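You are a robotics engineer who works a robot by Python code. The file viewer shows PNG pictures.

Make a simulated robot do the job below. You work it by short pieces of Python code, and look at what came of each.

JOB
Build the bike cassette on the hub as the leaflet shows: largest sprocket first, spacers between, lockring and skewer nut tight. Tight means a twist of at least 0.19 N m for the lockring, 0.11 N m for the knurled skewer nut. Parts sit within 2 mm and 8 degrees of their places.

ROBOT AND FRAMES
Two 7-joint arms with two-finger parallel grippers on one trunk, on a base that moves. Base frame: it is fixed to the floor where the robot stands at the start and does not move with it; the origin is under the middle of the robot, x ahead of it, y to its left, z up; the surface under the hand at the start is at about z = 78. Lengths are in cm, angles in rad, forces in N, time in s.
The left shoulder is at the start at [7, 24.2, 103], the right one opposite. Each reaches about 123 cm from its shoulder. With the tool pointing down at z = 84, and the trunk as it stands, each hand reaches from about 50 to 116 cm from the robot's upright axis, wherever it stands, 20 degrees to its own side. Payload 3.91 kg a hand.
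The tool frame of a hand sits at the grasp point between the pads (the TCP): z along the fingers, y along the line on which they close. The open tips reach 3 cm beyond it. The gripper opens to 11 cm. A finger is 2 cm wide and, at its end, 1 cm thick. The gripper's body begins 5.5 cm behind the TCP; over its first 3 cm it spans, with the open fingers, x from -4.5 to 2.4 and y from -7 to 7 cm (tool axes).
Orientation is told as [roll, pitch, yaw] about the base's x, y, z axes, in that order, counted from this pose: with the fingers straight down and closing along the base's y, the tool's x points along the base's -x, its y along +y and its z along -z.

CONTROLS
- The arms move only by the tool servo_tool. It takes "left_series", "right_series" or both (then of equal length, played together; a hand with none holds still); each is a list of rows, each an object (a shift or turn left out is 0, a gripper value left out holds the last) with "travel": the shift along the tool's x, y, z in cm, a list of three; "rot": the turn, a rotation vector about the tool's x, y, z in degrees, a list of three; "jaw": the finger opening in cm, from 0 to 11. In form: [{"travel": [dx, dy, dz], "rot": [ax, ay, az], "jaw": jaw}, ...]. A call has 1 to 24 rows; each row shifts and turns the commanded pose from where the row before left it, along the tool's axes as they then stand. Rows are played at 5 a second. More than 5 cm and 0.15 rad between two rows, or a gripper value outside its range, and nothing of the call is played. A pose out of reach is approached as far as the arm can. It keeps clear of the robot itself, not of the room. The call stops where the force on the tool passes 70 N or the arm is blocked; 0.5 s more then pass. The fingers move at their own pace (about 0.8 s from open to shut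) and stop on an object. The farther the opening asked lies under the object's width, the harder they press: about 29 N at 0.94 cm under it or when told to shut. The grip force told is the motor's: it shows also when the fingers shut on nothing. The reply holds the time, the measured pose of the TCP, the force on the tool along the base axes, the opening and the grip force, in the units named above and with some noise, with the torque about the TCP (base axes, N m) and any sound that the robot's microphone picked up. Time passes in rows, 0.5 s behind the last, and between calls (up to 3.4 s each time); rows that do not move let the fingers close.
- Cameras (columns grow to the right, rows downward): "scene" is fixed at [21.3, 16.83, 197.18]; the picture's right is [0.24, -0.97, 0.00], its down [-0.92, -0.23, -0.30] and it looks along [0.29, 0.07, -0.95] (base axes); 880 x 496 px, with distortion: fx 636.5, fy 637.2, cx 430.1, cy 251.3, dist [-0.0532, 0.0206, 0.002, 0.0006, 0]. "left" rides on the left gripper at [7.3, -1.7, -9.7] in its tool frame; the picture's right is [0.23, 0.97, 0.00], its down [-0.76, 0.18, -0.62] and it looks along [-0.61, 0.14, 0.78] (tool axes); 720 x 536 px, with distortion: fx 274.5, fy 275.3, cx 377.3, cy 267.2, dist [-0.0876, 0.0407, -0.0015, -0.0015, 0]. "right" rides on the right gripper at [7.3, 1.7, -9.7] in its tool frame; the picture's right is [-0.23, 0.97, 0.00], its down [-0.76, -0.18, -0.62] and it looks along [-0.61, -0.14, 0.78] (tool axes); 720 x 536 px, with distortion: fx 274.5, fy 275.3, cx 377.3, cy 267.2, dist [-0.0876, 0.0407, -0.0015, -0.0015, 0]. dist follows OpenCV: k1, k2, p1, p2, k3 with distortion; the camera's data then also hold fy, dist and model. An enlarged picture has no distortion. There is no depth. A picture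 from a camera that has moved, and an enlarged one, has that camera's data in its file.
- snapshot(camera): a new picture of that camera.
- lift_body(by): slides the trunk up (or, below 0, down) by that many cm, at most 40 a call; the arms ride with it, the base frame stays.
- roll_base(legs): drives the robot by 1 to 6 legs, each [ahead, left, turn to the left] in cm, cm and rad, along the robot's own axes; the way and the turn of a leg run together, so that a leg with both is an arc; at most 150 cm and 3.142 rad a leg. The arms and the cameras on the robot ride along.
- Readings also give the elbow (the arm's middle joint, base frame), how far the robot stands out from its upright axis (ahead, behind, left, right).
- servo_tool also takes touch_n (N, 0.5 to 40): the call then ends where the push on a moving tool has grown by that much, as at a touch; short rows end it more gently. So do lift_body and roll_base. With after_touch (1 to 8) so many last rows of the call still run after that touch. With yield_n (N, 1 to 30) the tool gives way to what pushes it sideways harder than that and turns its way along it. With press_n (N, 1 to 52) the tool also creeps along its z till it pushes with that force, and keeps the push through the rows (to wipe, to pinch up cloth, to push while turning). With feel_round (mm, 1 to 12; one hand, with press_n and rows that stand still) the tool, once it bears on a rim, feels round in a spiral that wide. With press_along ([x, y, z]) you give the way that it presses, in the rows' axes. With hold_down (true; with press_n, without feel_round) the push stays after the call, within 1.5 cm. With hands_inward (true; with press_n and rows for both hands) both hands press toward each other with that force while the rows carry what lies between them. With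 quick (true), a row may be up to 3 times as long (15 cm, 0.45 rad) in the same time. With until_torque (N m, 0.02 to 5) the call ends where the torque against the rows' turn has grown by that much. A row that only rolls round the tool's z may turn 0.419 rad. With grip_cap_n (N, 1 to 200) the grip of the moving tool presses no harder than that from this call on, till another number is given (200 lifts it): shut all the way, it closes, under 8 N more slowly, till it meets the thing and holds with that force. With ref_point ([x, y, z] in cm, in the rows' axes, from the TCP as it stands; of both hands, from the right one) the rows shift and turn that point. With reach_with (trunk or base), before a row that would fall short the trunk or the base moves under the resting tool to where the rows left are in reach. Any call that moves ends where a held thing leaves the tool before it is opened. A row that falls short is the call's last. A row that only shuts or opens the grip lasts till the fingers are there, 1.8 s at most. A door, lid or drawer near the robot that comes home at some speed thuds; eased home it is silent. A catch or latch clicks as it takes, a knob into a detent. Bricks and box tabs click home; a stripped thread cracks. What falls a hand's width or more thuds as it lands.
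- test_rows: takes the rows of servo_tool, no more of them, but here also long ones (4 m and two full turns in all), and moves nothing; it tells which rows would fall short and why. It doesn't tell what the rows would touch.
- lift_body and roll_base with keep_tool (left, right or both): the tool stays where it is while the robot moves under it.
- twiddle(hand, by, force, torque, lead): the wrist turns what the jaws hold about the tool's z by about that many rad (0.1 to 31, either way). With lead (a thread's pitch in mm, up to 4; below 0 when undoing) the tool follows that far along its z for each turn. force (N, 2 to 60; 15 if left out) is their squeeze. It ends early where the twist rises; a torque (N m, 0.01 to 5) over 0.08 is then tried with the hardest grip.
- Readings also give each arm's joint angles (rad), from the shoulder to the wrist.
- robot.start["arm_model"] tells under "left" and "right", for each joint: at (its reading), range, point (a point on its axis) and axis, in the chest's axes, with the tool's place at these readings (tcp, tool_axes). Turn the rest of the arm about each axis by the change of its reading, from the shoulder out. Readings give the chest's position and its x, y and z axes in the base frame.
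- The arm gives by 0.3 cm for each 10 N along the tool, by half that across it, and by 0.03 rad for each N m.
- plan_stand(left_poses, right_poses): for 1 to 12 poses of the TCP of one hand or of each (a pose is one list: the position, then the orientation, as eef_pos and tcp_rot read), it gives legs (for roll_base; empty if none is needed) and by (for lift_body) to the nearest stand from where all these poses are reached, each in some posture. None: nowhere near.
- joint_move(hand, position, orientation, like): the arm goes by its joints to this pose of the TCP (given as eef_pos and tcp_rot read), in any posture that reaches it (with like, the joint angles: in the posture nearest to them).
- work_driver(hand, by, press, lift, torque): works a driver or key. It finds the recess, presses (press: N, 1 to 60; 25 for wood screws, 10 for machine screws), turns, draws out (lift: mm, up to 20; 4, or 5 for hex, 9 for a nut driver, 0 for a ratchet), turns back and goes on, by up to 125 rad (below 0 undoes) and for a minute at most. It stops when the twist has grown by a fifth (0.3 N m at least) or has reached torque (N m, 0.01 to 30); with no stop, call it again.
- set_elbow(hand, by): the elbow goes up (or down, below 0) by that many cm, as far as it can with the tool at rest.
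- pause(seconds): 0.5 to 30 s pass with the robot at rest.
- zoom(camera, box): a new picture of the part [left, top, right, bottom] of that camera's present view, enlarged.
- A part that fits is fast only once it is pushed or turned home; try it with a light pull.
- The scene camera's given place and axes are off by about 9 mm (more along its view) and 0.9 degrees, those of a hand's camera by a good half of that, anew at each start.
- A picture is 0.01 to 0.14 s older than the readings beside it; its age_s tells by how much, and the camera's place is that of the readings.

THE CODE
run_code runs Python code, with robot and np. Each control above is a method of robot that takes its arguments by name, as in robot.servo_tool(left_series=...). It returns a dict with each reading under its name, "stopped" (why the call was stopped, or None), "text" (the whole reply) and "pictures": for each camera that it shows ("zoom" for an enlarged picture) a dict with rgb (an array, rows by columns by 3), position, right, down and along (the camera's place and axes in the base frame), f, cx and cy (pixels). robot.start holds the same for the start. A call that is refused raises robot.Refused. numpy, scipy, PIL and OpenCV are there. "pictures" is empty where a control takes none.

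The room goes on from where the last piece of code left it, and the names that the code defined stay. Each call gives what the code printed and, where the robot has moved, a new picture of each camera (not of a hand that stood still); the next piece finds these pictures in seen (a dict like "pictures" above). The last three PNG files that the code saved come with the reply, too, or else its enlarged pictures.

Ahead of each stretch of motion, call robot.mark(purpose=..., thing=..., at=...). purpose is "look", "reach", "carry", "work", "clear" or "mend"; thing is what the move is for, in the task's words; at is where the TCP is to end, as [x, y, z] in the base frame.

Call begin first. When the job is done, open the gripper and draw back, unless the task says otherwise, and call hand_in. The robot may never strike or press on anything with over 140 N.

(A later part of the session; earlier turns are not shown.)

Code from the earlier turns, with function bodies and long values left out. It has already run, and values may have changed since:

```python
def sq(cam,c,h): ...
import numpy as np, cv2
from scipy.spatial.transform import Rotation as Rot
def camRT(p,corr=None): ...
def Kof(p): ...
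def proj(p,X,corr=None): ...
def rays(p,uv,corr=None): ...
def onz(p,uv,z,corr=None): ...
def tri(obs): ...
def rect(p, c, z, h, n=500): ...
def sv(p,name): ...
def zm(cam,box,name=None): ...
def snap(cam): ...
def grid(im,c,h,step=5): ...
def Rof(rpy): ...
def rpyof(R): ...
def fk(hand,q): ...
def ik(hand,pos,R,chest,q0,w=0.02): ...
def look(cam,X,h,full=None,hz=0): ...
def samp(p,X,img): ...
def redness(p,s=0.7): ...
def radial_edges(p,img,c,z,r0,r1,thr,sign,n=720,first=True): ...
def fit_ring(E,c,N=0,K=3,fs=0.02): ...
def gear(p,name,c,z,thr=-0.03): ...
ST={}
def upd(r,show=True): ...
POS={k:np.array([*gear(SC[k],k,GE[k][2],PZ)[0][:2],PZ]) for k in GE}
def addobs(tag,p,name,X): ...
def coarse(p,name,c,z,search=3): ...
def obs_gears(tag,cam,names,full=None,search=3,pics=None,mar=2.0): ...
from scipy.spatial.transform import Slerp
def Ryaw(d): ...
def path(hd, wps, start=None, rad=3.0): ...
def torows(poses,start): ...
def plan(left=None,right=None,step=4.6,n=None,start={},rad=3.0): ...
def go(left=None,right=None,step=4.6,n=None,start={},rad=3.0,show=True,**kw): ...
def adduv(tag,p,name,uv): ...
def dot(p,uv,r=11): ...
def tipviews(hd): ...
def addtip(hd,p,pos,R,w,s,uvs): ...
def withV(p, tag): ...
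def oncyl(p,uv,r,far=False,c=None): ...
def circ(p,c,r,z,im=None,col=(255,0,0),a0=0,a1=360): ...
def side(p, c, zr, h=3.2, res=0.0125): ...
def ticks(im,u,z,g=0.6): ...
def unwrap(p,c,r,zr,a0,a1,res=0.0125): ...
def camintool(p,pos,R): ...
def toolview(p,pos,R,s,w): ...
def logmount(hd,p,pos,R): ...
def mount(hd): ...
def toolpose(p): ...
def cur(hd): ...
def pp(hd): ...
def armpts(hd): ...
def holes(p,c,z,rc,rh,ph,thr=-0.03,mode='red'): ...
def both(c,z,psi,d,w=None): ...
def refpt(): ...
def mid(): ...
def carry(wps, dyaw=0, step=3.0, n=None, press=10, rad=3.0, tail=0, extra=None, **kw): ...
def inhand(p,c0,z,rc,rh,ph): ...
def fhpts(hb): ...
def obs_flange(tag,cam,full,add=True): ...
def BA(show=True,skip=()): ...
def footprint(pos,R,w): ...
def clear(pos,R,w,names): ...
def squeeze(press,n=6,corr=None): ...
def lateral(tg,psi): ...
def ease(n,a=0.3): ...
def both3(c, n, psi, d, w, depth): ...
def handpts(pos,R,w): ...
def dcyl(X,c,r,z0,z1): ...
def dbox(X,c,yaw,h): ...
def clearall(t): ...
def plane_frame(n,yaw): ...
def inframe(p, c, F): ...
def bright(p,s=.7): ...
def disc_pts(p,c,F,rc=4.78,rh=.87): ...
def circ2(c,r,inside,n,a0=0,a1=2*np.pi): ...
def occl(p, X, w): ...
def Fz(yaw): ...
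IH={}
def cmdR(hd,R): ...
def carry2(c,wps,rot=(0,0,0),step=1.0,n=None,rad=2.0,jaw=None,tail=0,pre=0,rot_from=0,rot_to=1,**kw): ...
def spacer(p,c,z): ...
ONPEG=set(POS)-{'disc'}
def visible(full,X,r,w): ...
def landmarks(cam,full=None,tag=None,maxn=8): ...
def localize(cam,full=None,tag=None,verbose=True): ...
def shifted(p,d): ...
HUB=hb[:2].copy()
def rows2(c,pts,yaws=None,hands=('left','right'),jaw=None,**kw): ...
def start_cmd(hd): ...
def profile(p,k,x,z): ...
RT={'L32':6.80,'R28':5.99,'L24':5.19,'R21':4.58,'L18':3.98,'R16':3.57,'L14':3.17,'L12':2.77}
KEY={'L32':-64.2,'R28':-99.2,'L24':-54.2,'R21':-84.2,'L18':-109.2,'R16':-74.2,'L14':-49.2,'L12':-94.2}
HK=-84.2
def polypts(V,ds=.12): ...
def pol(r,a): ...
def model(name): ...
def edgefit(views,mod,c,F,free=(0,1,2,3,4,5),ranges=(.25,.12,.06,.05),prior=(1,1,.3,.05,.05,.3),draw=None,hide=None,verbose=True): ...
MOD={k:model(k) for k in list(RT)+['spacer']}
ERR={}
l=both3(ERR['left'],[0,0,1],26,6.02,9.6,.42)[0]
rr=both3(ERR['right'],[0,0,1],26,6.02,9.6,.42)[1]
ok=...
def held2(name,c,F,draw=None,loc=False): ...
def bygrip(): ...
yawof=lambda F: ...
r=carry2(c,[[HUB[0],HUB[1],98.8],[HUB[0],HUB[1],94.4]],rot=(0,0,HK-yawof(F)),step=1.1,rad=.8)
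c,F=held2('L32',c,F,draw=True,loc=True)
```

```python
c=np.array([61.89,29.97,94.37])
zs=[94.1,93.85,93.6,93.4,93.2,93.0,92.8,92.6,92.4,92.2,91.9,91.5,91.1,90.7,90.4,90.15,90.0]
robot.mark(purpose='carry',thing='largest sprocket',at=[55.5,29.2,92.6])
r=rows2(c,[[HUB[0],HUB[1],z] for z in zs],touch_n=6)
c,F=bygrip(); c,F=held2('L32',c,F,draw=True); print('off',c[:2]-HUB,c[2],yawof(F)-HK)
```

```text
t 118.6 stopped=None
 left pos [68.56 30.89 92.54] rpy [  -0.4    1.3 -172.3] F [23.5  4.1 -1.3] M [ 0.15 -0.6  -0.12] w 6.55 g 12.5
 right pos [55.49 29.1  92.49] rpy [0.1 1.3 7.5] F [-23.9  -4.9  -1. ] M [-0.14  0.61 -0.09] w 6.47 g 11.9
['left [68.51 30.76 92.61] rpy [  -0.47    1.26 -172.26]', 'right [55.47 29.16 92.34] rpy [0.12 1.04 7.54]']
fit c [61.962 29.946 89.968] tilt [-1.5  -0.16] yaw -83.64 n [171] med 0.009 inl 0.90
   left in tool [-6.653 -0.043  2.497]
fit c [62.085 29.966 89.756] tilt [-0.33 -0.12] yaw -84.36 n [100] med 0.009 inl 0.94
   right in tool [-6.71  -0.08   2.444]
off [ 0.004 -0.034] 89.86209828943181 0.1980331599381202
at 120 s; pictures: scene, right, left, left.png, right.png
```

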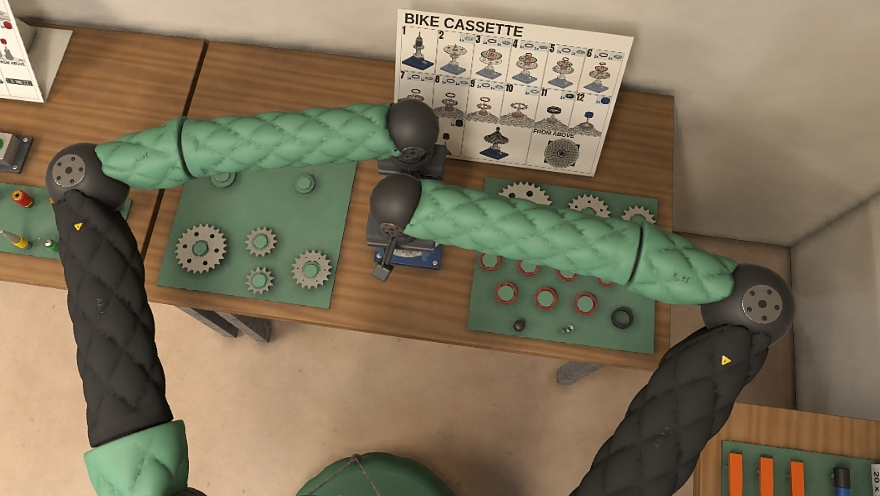

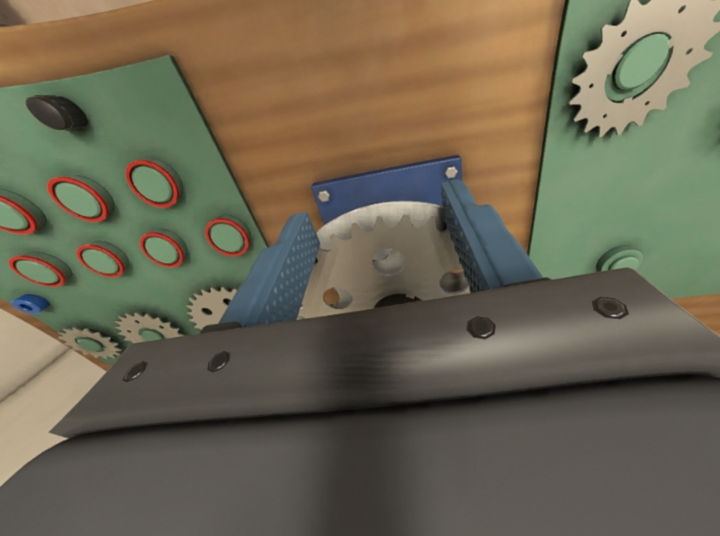

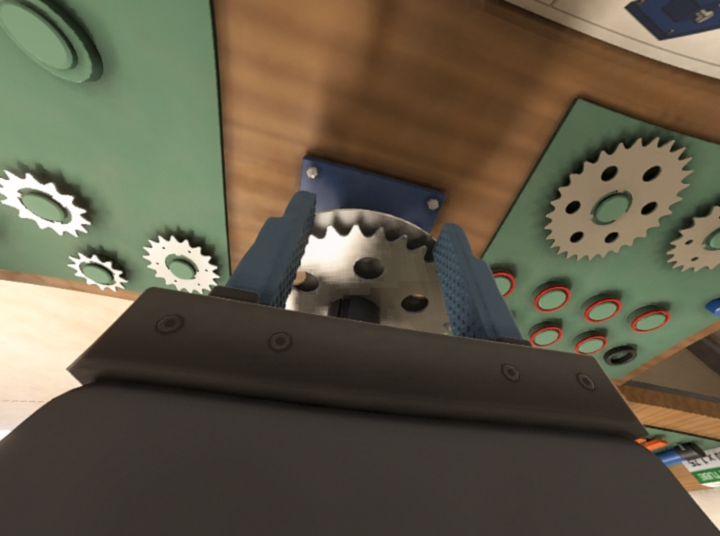

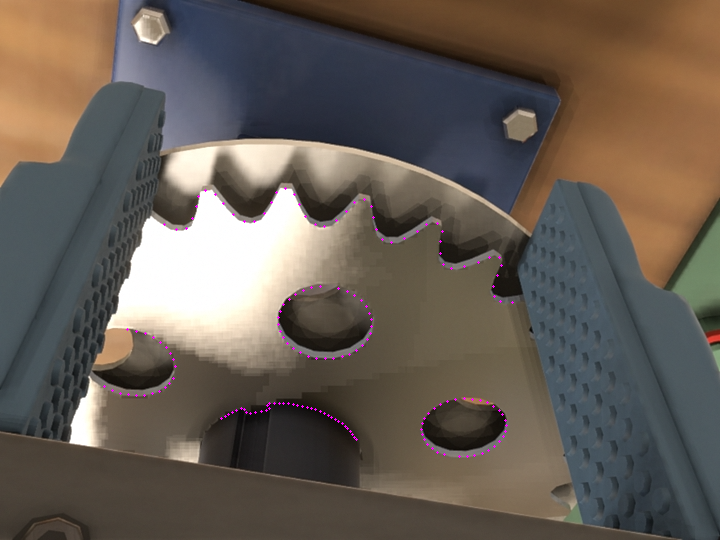

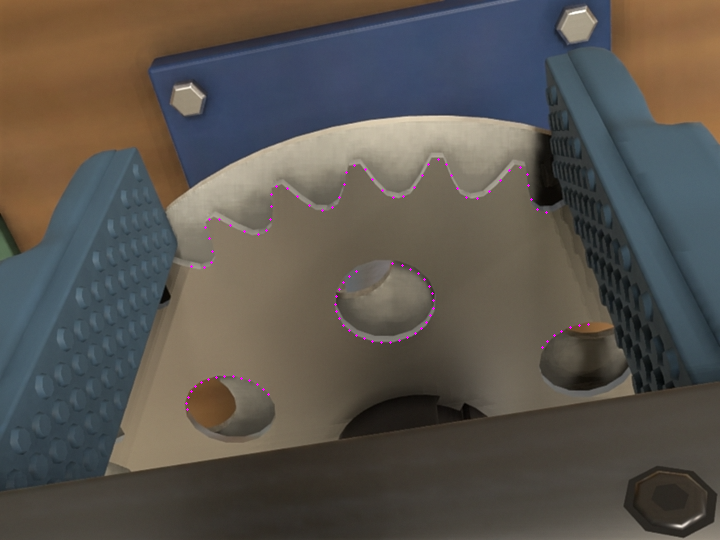

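```python
fr=snap('right'); fl=snap('left')
p1=look('right',POS['s1']-[0,0,.4],3,fr); p2=look('left',POS['s1']-[0,0,.4],3,fl)
im=circ(p1,POS['s1'],2.08,79.7); im=circ(p1,POS['s1'],2.08,78.65,im,(0,0,255))
sv(np.hstack([im,p2['rgb']]),'a.png')
sv(np.hstack([ticks(*side(p1,POS['s1'],(75.5,83),3)),ticks(*side(p2,POS['s1'],(75.5,83),3))]),'b.png')
p3=zm('right',[0,95,110,200],'c.png')
```

```text
at 123 s; pictures: a.png, b.png, c.png
```

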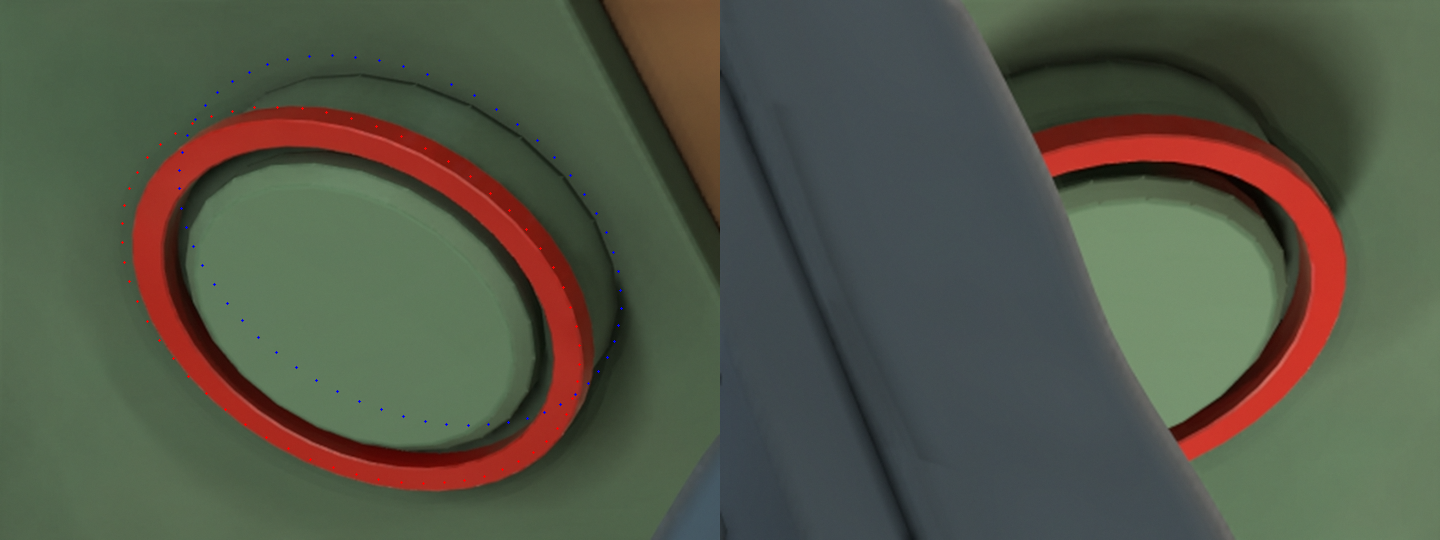

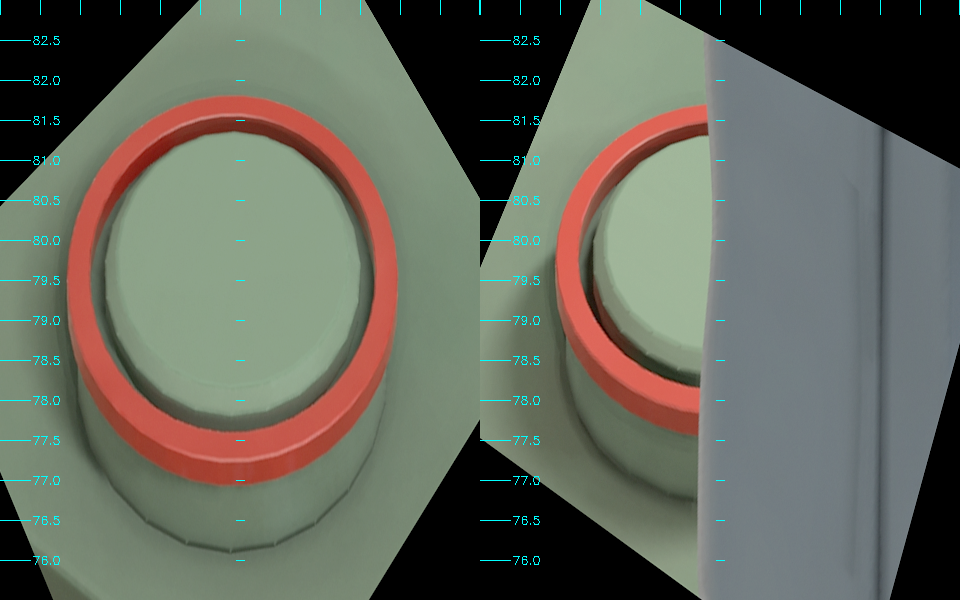

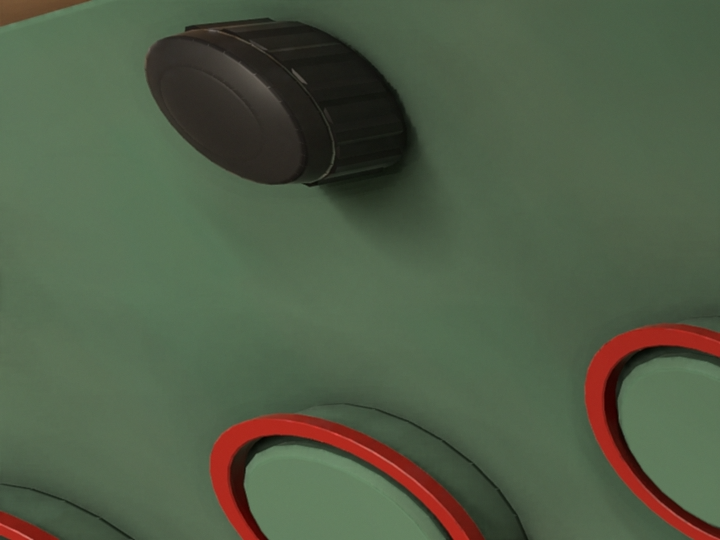

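```python
robot.mark(purpose='clear',thing='largest sprocket',at=[55.8,29.2,95.5])
rows=[{'travel':[0,0,-0.1]},{'jaw':10.0}]
r=upd(robot.servo_tool(left_series=rows,right_series=rows))
pl_,_=cur('left'); pr_,_=cur('right'); c=POS['s1']
Lw=[([pl_[0],pl_[1],96],Ryaw(-172),10),([73,44,101],Ryaw(-150),9.5)]
Rw=[([pr_[0],pr_[1],96],Ryaw(7),9.5),([59.5,16.5,95],Ryaw(7),6.5),([c[0],c[1],85.5],Ryaw(7),5.8)]
t=robot.test_rows(**plan(Lw,Rw))['text']; print(t)
if 'every row' in t:
    robot.mark(purpose='reach',thing='spacer',at=Rw[-1][0])
    r=go(Lw,Rw,step=3.8); print(Rw[-1][0]); print(pp('left'),pp('right'))
    p=look('right',c,3); cs,Fs=edgefit([(p,ST['right_width'])],MOD['spacer'],c-[0,0,.08],np.eye(3),free=(0,1,2),draw='a.png'); print(localize('right'))
    Sx=look('scene',[HUB[0],HUB[1],89.4],7.6); sv(Sx,'b.png')
```

```text
t 124.2 stopped=None
 left pos [67.91 30.74 92.61] rpy [  -0.5    0.3 -172.3] F [-0.1  0.2  0.2] M [0.   0.02 0.06] w 10.04 g 0.1
 right pos [55.85 29.24 92.55] rpy [0.2 0.1 7.6] F [ 0.3  0.  -0.2] M [0.01 0.01 0.01] w 10.00 g 0.1
every row is in reach
rows 10
t 127.0 stopped=None
 left pos [ 72.87  43.95 100.89] rpy [   0.1   -0.1 -150.2] F [0.2 1.  0.4] M [-0.03  0.02 -0.04] w 9.55 g 0.0
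 right pos [60.96 14.   85.53] rpy [0.1 0.2 7.4] F [ 0.  -0.5 -0.3] M [0.03 0.02 0.02] w 5.81 g 0.1
[np.float64(61.12631223399556), np.float64(13.837990166785698), 85.5]
left [ 72.91  43.91 101.1 ] rpy [   0.07   -0.3  -150.17] right [61.21 13.88 85.49] rpy [-0.01  0.15  7.39]
fit c [61.341 13.761 79.568] tilt [0. 0.] yaw 0.00 n [162] med 0.008 inl 1.00
right view error [-0.175  0.063  0.132] ['s5', 's1', 's6'] res [0.02 0.01 0.02]
[-0.175  0.063  0.132]
at 127 s; pictures: scene, right, left, a.png, b.png
```

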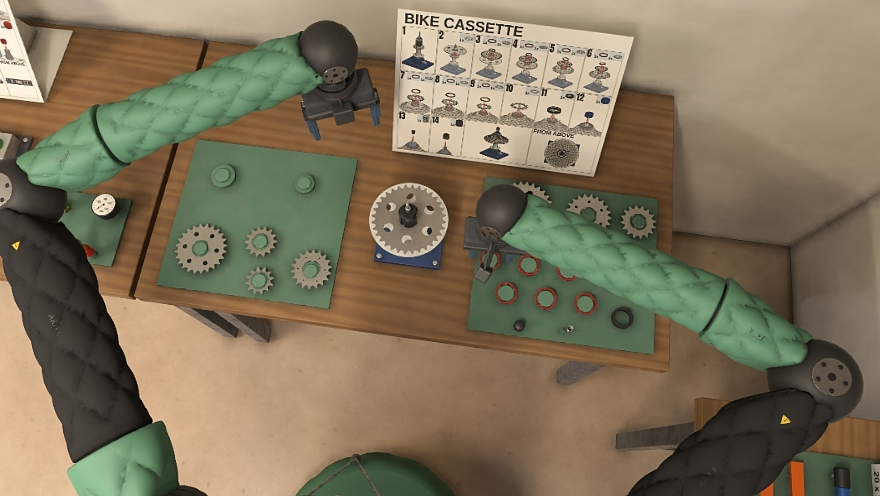

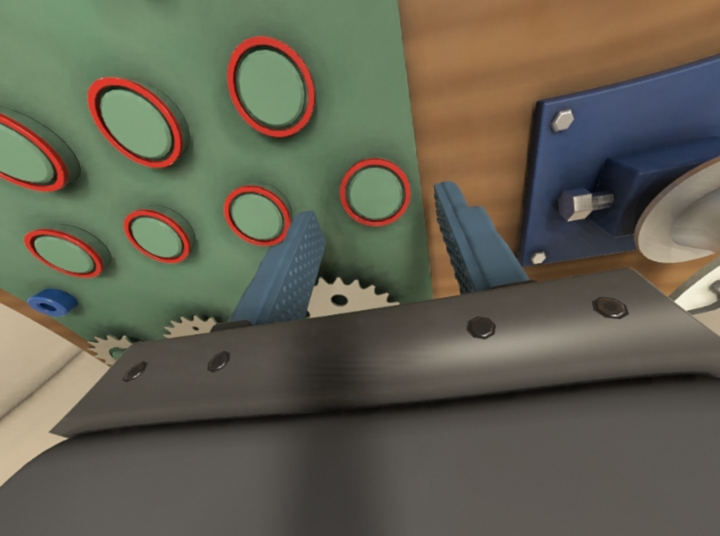

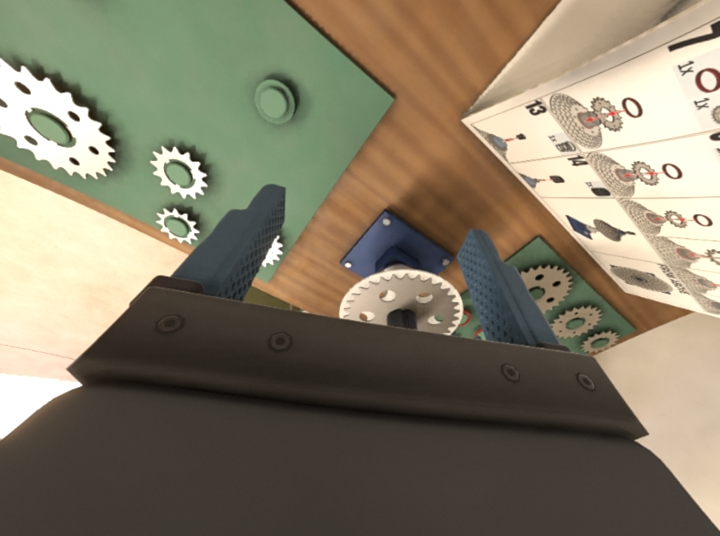

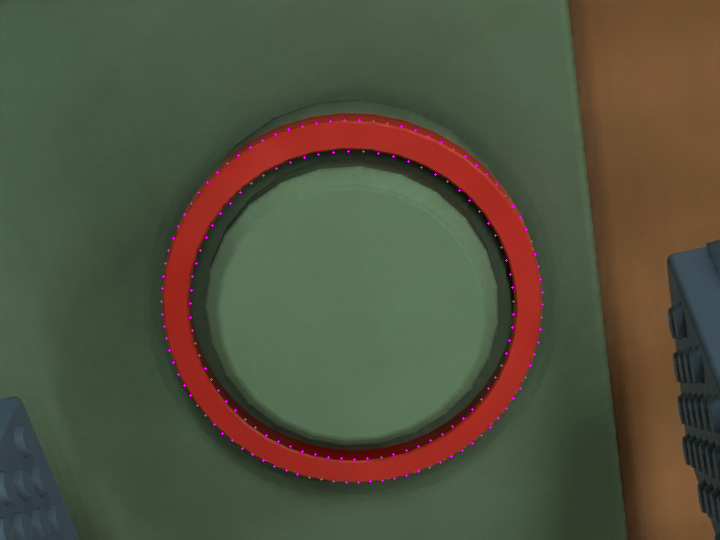

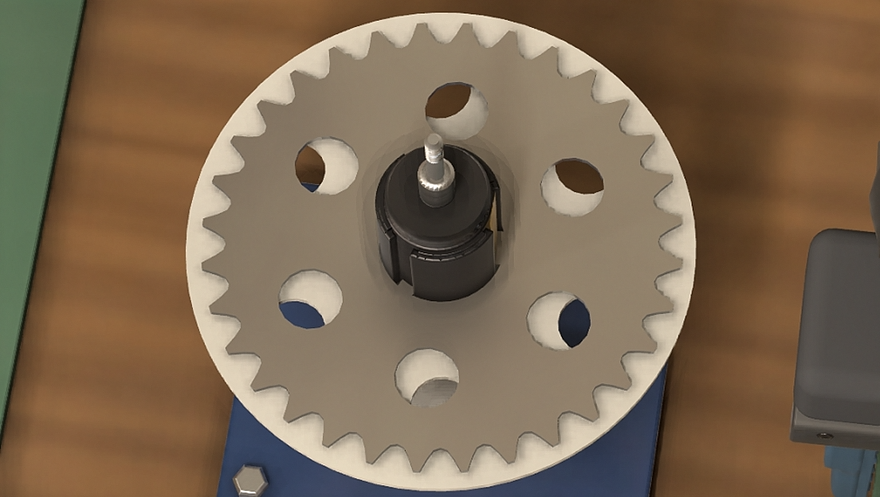

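```python
MOD['spacer']=(np.vstack([circ2((0,0),2.055,False,90)[0],circ2((0,0),1.78,True,72)[0]]),np.vstack([circ2((0,0),2.055,False,90)[1],circ2((0,0),1.78,True,72)[1]]),.25)
cs,Fs=edgefit([(p,ST['right_width'])],MOD['spacer'],cs,np.eye(3),free=(0,1,2))
def held1(hd,name,guess=None,F=None,draw=None,free=(0,1,2,3,4,5),prior=(1,1,.3,.05,.05,.3),ranges=(.25,.12,.06,.05)):
    full=snap(hd); pos,R=toolpose(full); c=pos+R@[0,0,2.65] if guess is None else guess
    p=look(hd,c,RT.get(name,2.1)+.8,full)
    if name=='spacer': free=tuple(f for f in free if f!=5)
    c,F=edgefit([(p,ST[hd+'_width'])],MOD[name],c,np.eye(3) if F is None else F,free=free,draw=draw,prior=prior,ranges=ranges); IH[hd]=(R.T@(c-pos),R.T@F); print('   in tool',IH[hd][0],'tilt',np.degrees(IH[hd][1][:2,2]).round(1)); return c,F
robot.mark(purpose='reach',thing='spacer',at=[61.13,13.84,82.45])
r=go(right=[(cs+[0,0,2.7],Ryaw(7),5.0)],n=3)
c,F=held1('right','spacer',cs,free=(0,1,2))
t=IH['right'][0]
if abs(t[0])<.3 and abs(t[1])<.2 and 2.5<t[2]<2.85:
    r=upd(robot.servo_tool(right_series=[{'jaw':3.4}],grip_cap_n=10))
    c,F=held1('right','spacer',c,draw='a.png')
```

```text
fit c [61.296 13.767 79.674] tilt [0. 0.] yaw 0.00 n [162] med 0.004 inl 1.00
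rows 3
t 128.6 stopped=None
 left pos [ 72.88  43.94 100.89] rpy [   0.    -0.1 -150.2] F [0.4 0.6 0.1] M [0.   0.05 0.  ] w 9.55 g 0.1
 right pos [61.01 13.92 82.44] rpy [0.  0.2 6.9] F [0.1 0.5 0.2] M [0.01 0.01 0.01] w 4.96 g 0.0
fit c [61.237 13.886 79.648] tilt [0. 0.] yaw 0.00 n [162] med 0.004 inl 1.00
   in tool [-0.111 -0.062  2.684] tilt [-0.1 -0.1]
t 129.9 stopped=None
 left pos [ 72.88  43.94 100.89] rpy [   0.1   -0.1 -150.2] F [-0.1 -0.1  0.5] M [-0.01  0.02  0.  ] w 9.55 g 0.0
 right pos [61.1  13.87 82.22] rpy [-0.1 -0.2  6.9] F [0.1 1.1 0.6] M [ 0.02 -0.04  0.01] w 4.04 g 8.1
fit c [61.096 13.994 79.736] tilt [-0.83 -0.15] yaw -0.00 n [140] med 0.004 inl 1.00
   in tool [-0.048 -0.001  2.733] tilt [ 0.5 -0. ]
at 130 s; pictures: scene, right, a.png
```

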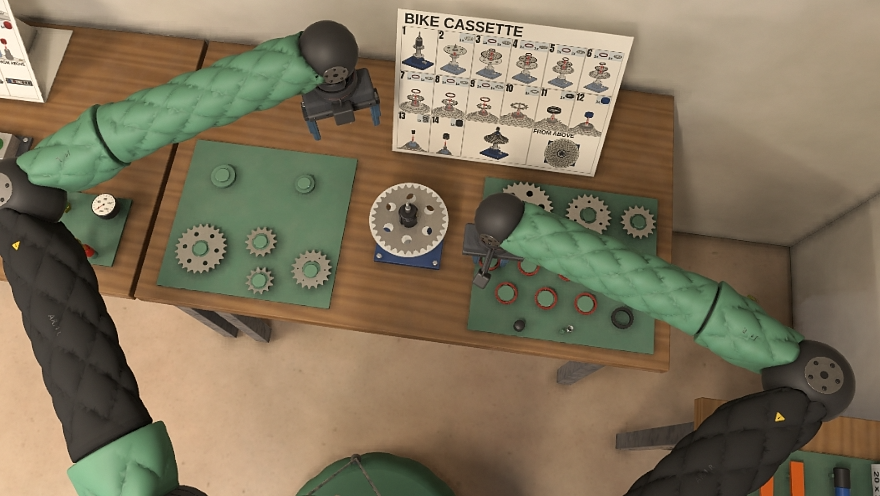

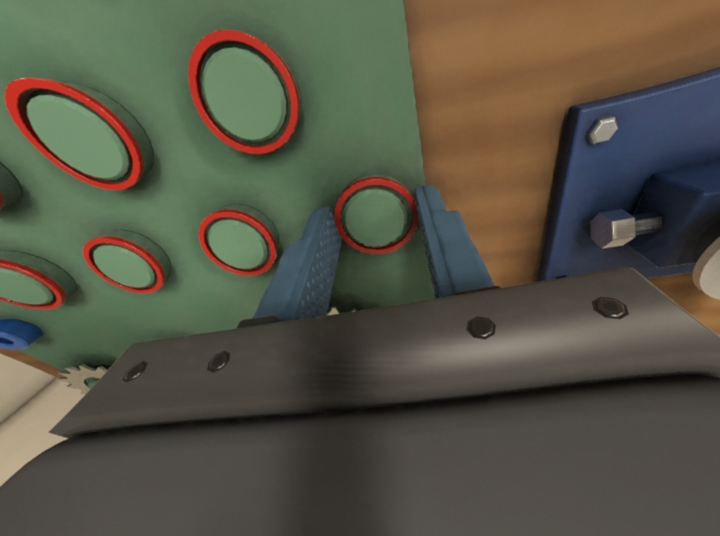

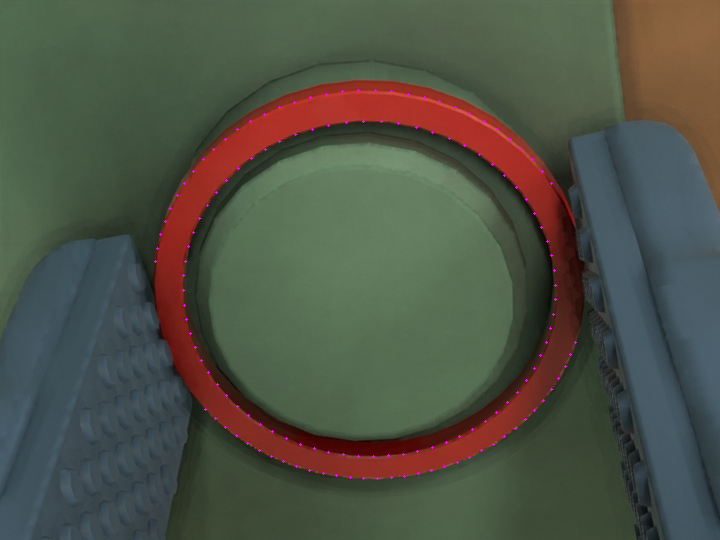

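```python
def over_hub(hd,yaw,zpart=94.3,step=4.2,extra=None,other=None):
    pos,R=cur(hd); Rt=Ryaw(yaw); off=Rt@IH[hd][0]; T=lambda z:np.array([HUB[0],HUB[1],z])-off
    u=pos[:2]-HUB; D=np.linalg.norm(u); u/=D; rp=extra or 2.1
    W=[(pos+[0,0,3.5],R),(np.r_[HUB+u*min(D,rp+5.5),99.0]-off,Rt),(T(99.0),Rt),(T(zpart),Rt)]
    return W
def ring_hide(c,r0,r1,z):
    def h(p,X):
        _,t=camRT(p); Q=t+(X-t)*((z-t[2])/(X[:,2]-t[2]))[:,None]; d=np.hypot(Q[:,0]-c[0],Q[:,1]-c[1]); m=(d>r0-.25)&(d<r1+.25)
        for zz,rr in [(a,1.85) for a in np.arange(89.5,93.6,.4)]+[(a,.6) for a in np.arange(93.6,97.3,.3)]:
            Q=t+(X-t)*((zz-t[2])/(X[:,2]-t[2]))[:,None]; m|=(np.hypot(Q[:,0]-HUB[0],Q[:,1]-HUB[1])<rr)&(zz>X[:,2]+.1)
        return m
    return h
STACK=[('L32',89.5)]
def stackfit(hd,c=None,rp=2.06,draw=None):
    name,z=STACK[-1]; full=snap(hd); p=look(hd,[HUB[0],HUB[1],z],RT[name]+.4,full)
    hide=ring_hide(c if c is not None else [0,0],0,rp,c[2] if c is not None else 95)
    cs,Fs=edgefit([(p,ST[hd+'_width'])],MOD[name],[HUB[0],HUB[1],z],Fz(HK),hide=hide,draw=draw,prior=(.3,.3,.2,.005,.005,.05)); return cs,Fs
print('scene:'); edgefit([(Sx,None)],MOD['L32'],[HUB[0],HUB[1],89.5],Fz(HK),prior=(.04,.04,.5,.05,.05,.3),hide=ring_hide([0,0],0,0,95))
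W=over_hub('right',7)
f,L,_=path('right',W,rad=2.5); print('min clearance to the disc',min(dcyl(handpts(*f(u)[:2],4.1),HUB,7.25,89.2,89.7) for u in np.linspace(0,L,40)))
robot.mark(purpose='carry',thing='spacer',at=W[-1][0].round(1).tolist())
r=go(right=W,step=3.6,rad=2.5)
pos,R=cur('right'); c,F=held1('right','spacer',pos+R@IH['right'][0],draw='a.png'); cs,Fs=stackfit('right',c,draw='b.png'); print('off',c-cs,localize('right'))
```

```text
scene:
fit c [62.021 29.974 89.646] tilt [-0.04  0.63] yaw -81.74 n [477] med 0.010 inl 0.87
min clearance to the disc 1.5333092996483753
rows 13
t 133.5 stopped=None
 left pos [ 72.88  44.01 100.92] rpy [   0.1   -0.2 -150.2] F [-0.6  0.4 -0.7] M [ 0.   -0.01 -0.01] w 9.55 g 0.2
 right pos [62.33 30.03 96.97] rpy [-0.1  0.3  6.9] F [ 0.   1.4 -0.4] M [ 0.   -0.03  0.02] w 4.02 g 8.0
fit c [62.452 29.844 94.24 ] tilt [0.06 0.13] yaw -0.00 n [140] med 0.002 inl 0.99
   in tool [-0.04   0.001  2.723] tilt [ 0.2 -0. ]
fit c [62.129 29.963 89.482] tilt [-0.09  0.05] yaw -81.67 n [336] med 0.007 inl 0.92
right view error [-0.114  0.02   0.001] ['s5', 'R28', 'R21'] res [0.05 0.02 0.02]
off [ 0.323 -0.119  4.758] [-0.114  0.02   0.001]
at 134 s; pictures: scene, right, a.png, b.png
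```

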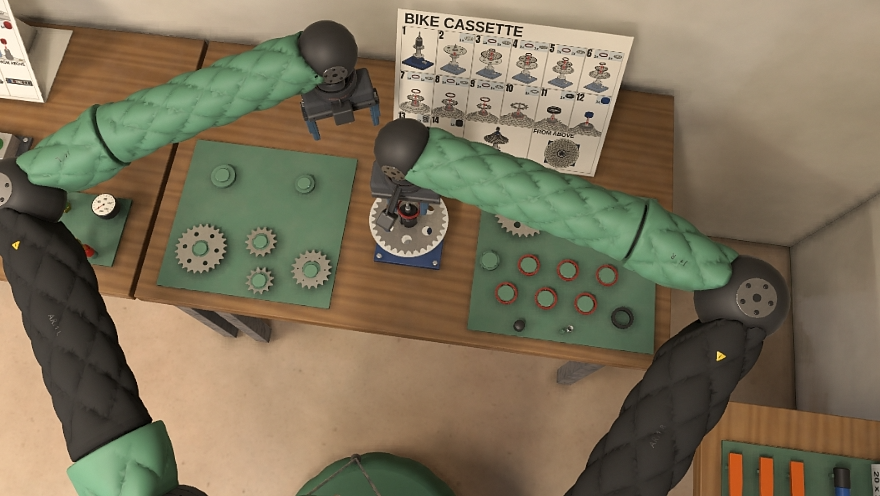

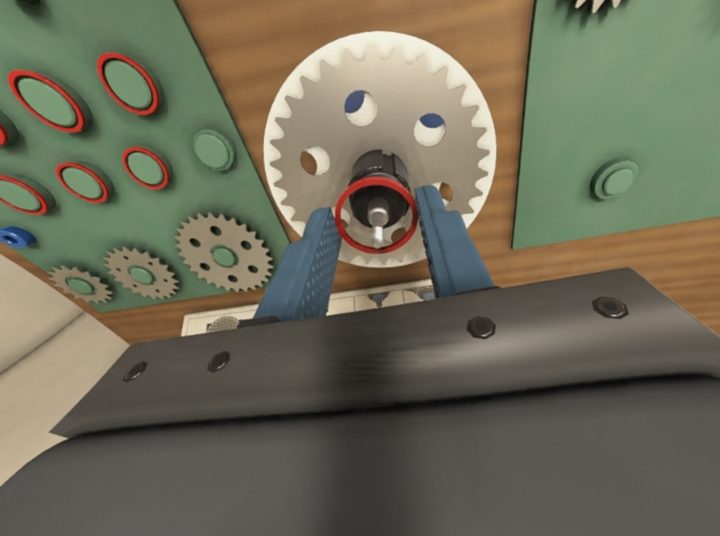

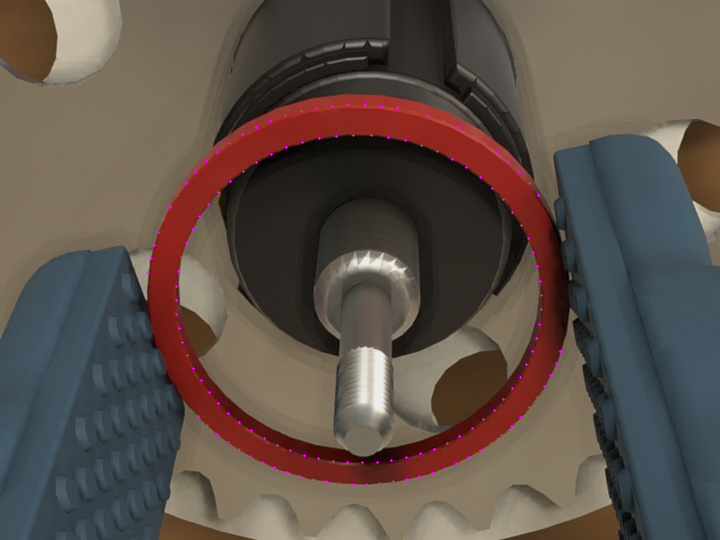

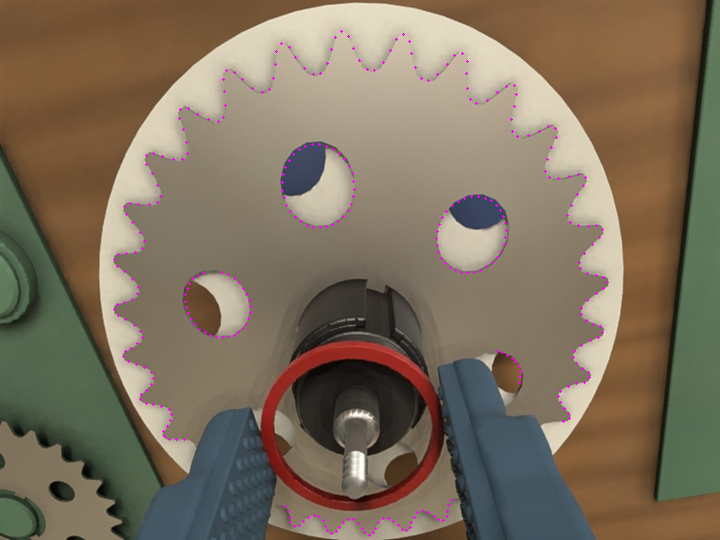

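```python
def slide(hd,c,cs,zend,dyaw=0,touch=4):
    # c: held part, cs: stack top, both as seen in the same picture; zend: true height
    dz=cs[2]-STACK[-1][1]; z=c[2]-dz; zs=[z-.15]
    while zs[-1]>zend+.01:
        s=.22 if 92.3<zs[-1]<93.8 else .4 if zs[-1]>93 else (.45 if zs[-1]>zend+.7 else .2)
        zs.append(max(zend,zs[-1]-s))
    return rows2(c,[[cs[0],cs[1],q+dz] for q in zs],yaws=[dyaw]*len(zs),hands=(hd,),touch_n=touch)
robot.mark(purpose='carry',thing='spacer',at=[HUB[0],HUB[1],92.6])
r=slide('right',c,cs,89.95)
pos,R=cur('right'); c,F=held1('right','spacer',pos+R@IH['right'][0],draw='a.png'); cs,Fs=stackfit('right',c); print('off',c-cs)
```

```text
t 137.0 stopped=stopped in row 15 (right hand): the force on the tool changed by as much as was asked; the commanded pose now lies on the row's line, as far along as the tool got
 left pos [ 72.89  44.02 100.91] rpy [   0.1   -0.2 -150.2] F [-0.1 -0.2  0.4] M [-0.01  0.04  0.01] w 9.55 g 0.1
 right pos [61.95 30.04 92.85] rpy [-0.1  0.2  6.9] F [ 2.4  1.7 -1.9] M [ 0.06 -0.07 -0.01] w 4.02 g 8.4
['right [61.89 30.01 93.13] rpy [-0.15  0.02  6.87]']
fit c [61.922 30.006 90.424] tilt [0.26 0.06] yaw -0.00 n [136] med 0.004 inl 0.96
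   in tool [-0.032  0.004  2.708] tilt [-0.3 -0.1]
fit c [62.004 30.027 89.719] tilt [-0.16  0.09] yaw -81.74 n [273] med 0.007 inl 0.91
off [-0.082 -0.02   0.704]
at 137 s; pictures: scene, right, a.png
```

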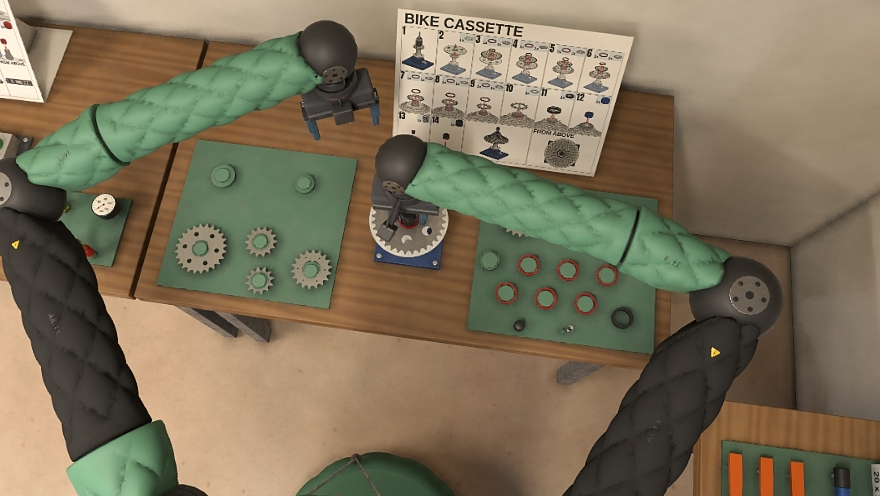

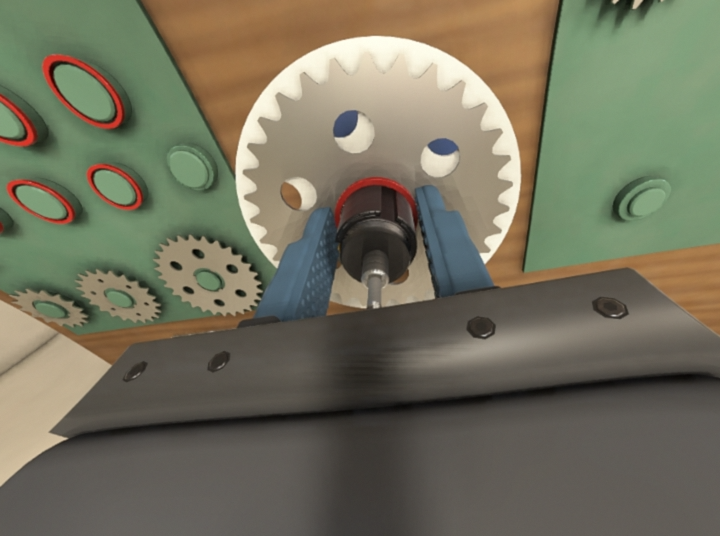

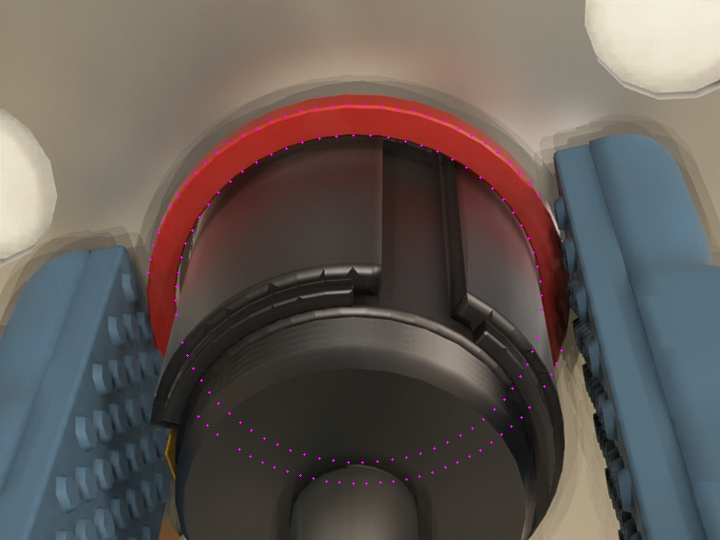

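```python
def seglens(start,wps):
    P=[start[0]]+[np.array(w[0],float) for w in wps]; RR=[start[1]]+[w[1] for w in wps]
    return np.array([max(np.linalg.norm(P[i+1]-P[i]),33*Rot.from_matrix(RR[i].T@RR[i+1]).magnitude(),1e-4) for i in range(len(wps))])
def path(hd,wps,start=None,rad=3.0,seg=None):
    p0,Rs=start or cur(hd); j0=min(11,ST[hd+'_width'])
    P=np.array([p0]+[np.array(w[0],float) for w in wps]); RR=[Rs]+[w[1] for w in wps]; J=[w[2] if len(w)>2 else None for w in wps]
    s=np.r_[0,np.cumsum(seglens((p0,Rs),wps) if seg is None else seg)]; sl=Slerp(s,Rot.from_matrix(RR))
    def lin(u): return np.array([np.interp(u,s,P[:,k]) for k in range(3)]).T
    Jv=[j0]
    for j in J: Jv.append(Jv[-1] if j is None else j)
    hasj=any(j is not None for j in J)
    def f(u):
        w=max(min(rad,u,s[-1]-u),0)
        return lin(u+np.linspace(-w,w,21)).mean(0),sl(np.clip(u,0,s[-1])).as_matrix(),(float(np.interp(u,s,Jv)) if hasj else None)
    return f,s[-1],(p0,Rs)
def paths(left,right,start={},rad=3.0):
    Wd={hd:w for hd,w in(('left',left),('right',right)) if w}; st={hd:start.get(hd) or start_cmd(hd) for hd in Wd}; seg=None
    if len(Wd)==2 and len(left)==len(right): seg=np.maximum(seglens(st['left'],left),seglens(st['right'],right))
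    return {hd:path(hd,w,st[hd],rad,seg) for hd,w in Wd.items()}
def plan(left=None,right=None,step=4.6,n=None,start={},rad=3.0):
    F=paths(left,right,start,rad); L=max(v[1] for v in F.values())
    if n is None:
        n=1
        while L*np.diff(np.r_[0,ease(n)]).max()>step: n+=1
    u=ease(n); out={}
    for hd,(f,l,st) in F.items():
        rows=torows([f(x*l) for x in u],st); last=min(11,ST[hd+'_width'])
        js=[i for i,q in enumerate(rows) if 'jaw' in q]
        if js:   # send the opening only in steps of 0.35 cm or more
            fin=rows[js[-1]]['jaw']
            for i in js:
                j=rows[i]['jaw']
                if abs(fin-j)<.35: j=fin
                if abs(j-last)<.32: del rows[i]['jaw']
                else: rows[i]['jaw']=last=j
        out[hd+'_series']=rows
    return out
def hand_gap(F,n=25):
    g=[]
    for x in np.linspace(0,1,n):
        (a,Ra,_),(b,Rb,_)=[F[h][0](x*F[h][1]) for h in('left','right')]
        X=(handpts(a,Ra,9)[::3]-b)@Rb; Y=np.abs(X-[-1.05,0,-12])-[3.45,7,6.5]; g.append(np.linalg.norm(np.maximum(Y,0),axis=1).min())
    return np.round(g,1)
fs=snap('scene'); print('leaflet foot',onz(fs,(393,150),78.1),onz(fs,(595,177),78.1))
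robot.mark(purpose='clear',thing='spacer',at=[HUB[0],HUB[1],101.3])
r=upd(robot.servo_tool(right_series=[{'travel':[0,0,.2]},{'jaw':5.6}]))
pl_,Rl_=cur('left'); pr_,_=cur('right'); c=POS['R28']
a=both((71,15),99,28,6.8,8.8); b=both(c,85.5,30,5.45,8.8)
Lw=[(pl_+[.8,-1,.3],Ryaw(-150),9.5),a[0],b[0]]; Rw=[([pr_[0],pr_[1],101.6],Ryaw(8),6.5),a[1],b[1]]
print(hand_gap(paths(Lw,Rw)))
t=robot.test_rows(**plan(Lw,Rw))['text']; print(t)
if 'every row' in t:
    robot.mark(purpose='reach',thing='second sprocket',at=Rw[-1][0].round(1).tolist())
    r=go(Lw,Rw,step=4.0,rad=2.5); print(Lw[-1][0],Rw[-1][0]); print(pp('left'),pp('right'),ST['left_elbow'])
```

```text
leaflet foot [80.441 38.464 78.1  ] [84.422 -3.618 78.1  ]
t 137.7 stopped=None
 left pos [ 72.87  44.01 100.92] rpy [   0.1   -0.2 -150.2] F [0.  0.2 0.1] M [ 0.01 -0.01 -0.01] w 9.55 g 0.0
 right pos [61.77 30.11 92.66] rpy [-0.1  0.3  6.9] F [ 0.7  0.8 -0.6] M [ 0.01 -0.01 -0.01] w 5.64 g 0.1
[5.2 5.3 5.3 5.4 5.4 5.4 5.3 5.2 5.1 5.  4.9 4.9 4.8 4.7 4.7 4.6 4.6 4.5 4.1 3.8 3.4 3.  2.6 2.3 1.9]
every row is in reach
rows 17
t 142.3 stopped=None
 left pos [77.66 12.29 85.3 ] rpy [  -0.2    0.3 -150.3] F [ 0.8 -1.1  0.1] M [0.02 0.02 0.  ] w 8.85 g 0.0
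 right pos [68.37  6.82 85.48] rpy [ 0.5  0.3 30. ] F [ 0.4  1.  -0.5] M [-0.03  0.    0.03] w 8.82 g 0.1
[77.867 12.268 85.5  ] [68.427  6.818 85.5  ]
left [77.7  12.31 85.33] rpy [  -0.18    0.08 -150.28] right [68.37  6.84 85.53] rpy [ 0.31  0.21 29.88] [54.92, 57.46, 107.32]
at 142 s; pictures: scene, right, left
```

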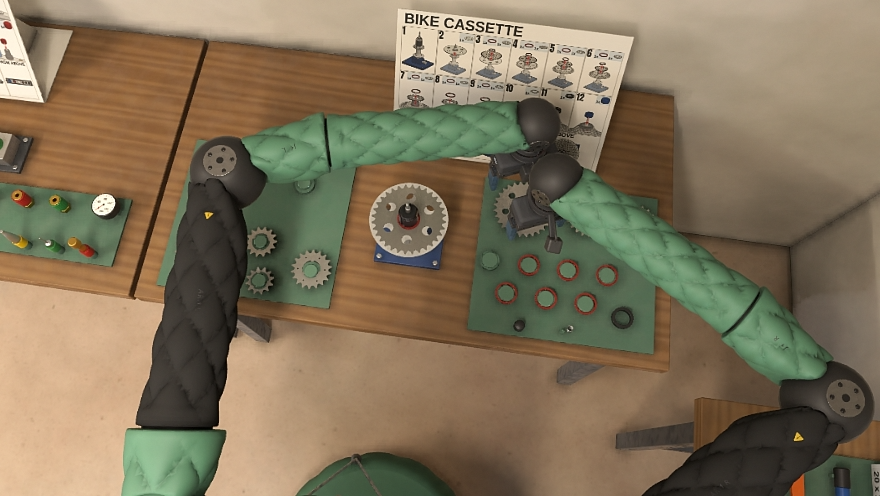

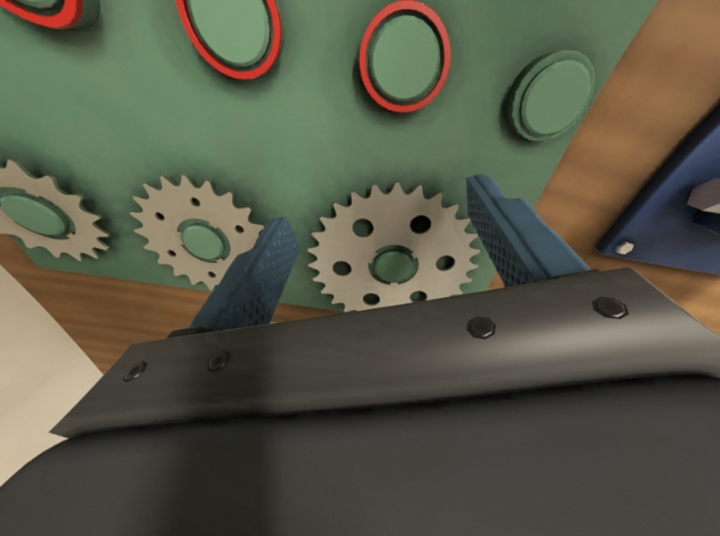

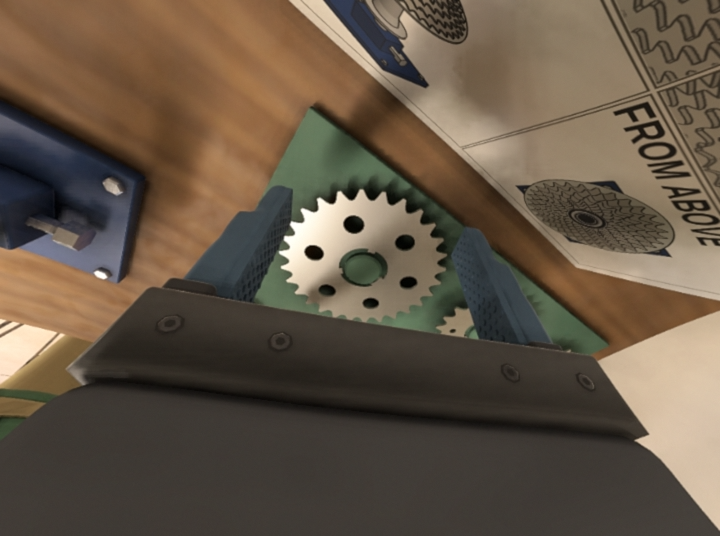

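```python
ONPEG-={'L32','s1'}
Sx=look('scene',[HUB[0],HUB[1],91],4,hz=1); edgefit([(Sx,None)],MOD['spacer'],[HUB[0],HUB[1],89.75],np.eye(3),free=(0,1,2,3,4),prior=(.03,.03,.5,.05,.05,.3),hide=ring_hide([0,0],0,0,95),draw='a.png')
for hd in('left','right'):
    p=look(hd,POS['R28'],6.3); ERR[hd],F=edgefit([(p,ST[hd+'_width'])],MOD['R28'],POS['R28']-[0,0,.07],Fz(KEY['R28']),prior=(1,1,.3,.01,.01,.3))
l=both3(ERR['left'],[0,0,1],30,5.42,8.8,.45)[0]; rr=both3(ERR['right'],[0,0,1],30,5.42,8.8,.45)[1]
robot.mark(purpose='reach',thing='second sprocket',at=rr[0].round(1).tolist())
r=go([l],[rr],n=4); print(l[0],rr[0],pp('left'),pp('right'))
ok=not r['stopped'] and max(np.linalg.norm(ST[h+'_wrist_force']) for h in('left','right'))<3
for hd in('left','right'):
    p=zm(hd,[230,160,510,350]); c,F=edgefit([(p,ST[hd+'_width'])],MOD['R28'],ERR[hd],Fz(KEY['R28']),prior=(1,1,.3,.01,.01,.3)); pos,R=toolpose(p); t=R.T@(c-pos); print(hd,'in tool',t); ok&=abs(t[0]+5.42)<.25 and abs(t[1])<.25 and 2.3<t[2]<2.75
if ok:
    rows=[{'jaw':7.5},{'jaw':5.5},{'travel':[0,0,0]}]
    r=upd(robot.servo_tool(left_series=rows,right_series=rows,grip_cap_n=14)); print(pp('left'),pp('right'))
    c,F=held2('R28',c,F,draw=True)
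```

```text
fit c [62.018 29.997 89.733] tilt [-0.57  0.18] yaw 0.00 n [83] med 0.004 inl 1.00
fit c [73.14   9.601 79.549] tilt [0.12 0.14] yaw -99.20 n [428] med 0.009 inl 0.84
fit c [73.151  9.494 79.689] tilt [-0.17 -0.03] yaw -99.23 n [358] med 0.008 inl 0.86
rows 4
t 143.5 stopped=None
 left pos [77.95 12.35 82.09] rpy [   0.2    0.1 -149.8] F [0.  1.  0.8] M [0.   0.   0.03] w 8.85 g 0.0
 right pos [68.43  6.87 82.22] rpy [ 0.   0.1 30. ] F [ 0.  -0.9  0.2] M [-0.01 -0.01  0.01] w 8.82 g 0.1
[77.834 12.311 82.099] [68.457  6.784 82.239] left [78.05 12.35 82.12] rpy [   0.18   -0.16 -149.8 ] right [68.45  6.83 82.15] rpy [-0.   -0.02 29.91]
fit c [73.239  9.614 79.641] tilt [-0.05  0.08] yaw -99.22 n [255] med 0.007 inl 0.83
left in tool [-5.533 -0.063  2.49 ]
fit c [73.195  9.491 79.65 ] tilt [0.1  0.11] yaw -99.25 n [199] med 0.007 inl 0.82
right in tool [-5.435 -0.061  2.504]
t 145.5 stopped=None
 left pos [78.41 12.54 82.22] rpy [  -0.2    1.1 -149.6] F [12.6  8.8  1.2] M [ 0.15 -0.33 -0.09] w 6.13 g 8.5
 right pos [68.13  6.73 82.07] rpy [ 0.1  0.8 30. ] F [-11.4  -7.6   0.9] M [-0.12  0.29 -0.09] w 6.20 g 7.8
left [78.35 12.45 82.16] rpy [  -0.17    0.87 -149.58] right [68.29  6.57 82.12] rpy [ 0.08  0.63 29.87]
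fit c [73.342  9.531 79.658] tilt [-0.34 -0.19] yaw -99.12 n [161] med 0.007 inl 0.80
   left in tool [-5.896 -0.025  2.406]
fit c [73.351  9.636 79.716] tilt [0.2  0.15] yaw -99.34 n [117] med 0.008 inl 0.76
   right in tool [-5.924  0.039  2.407]
at 146 s; pictures: scene, right, left, a.png, left.png, right.png
```

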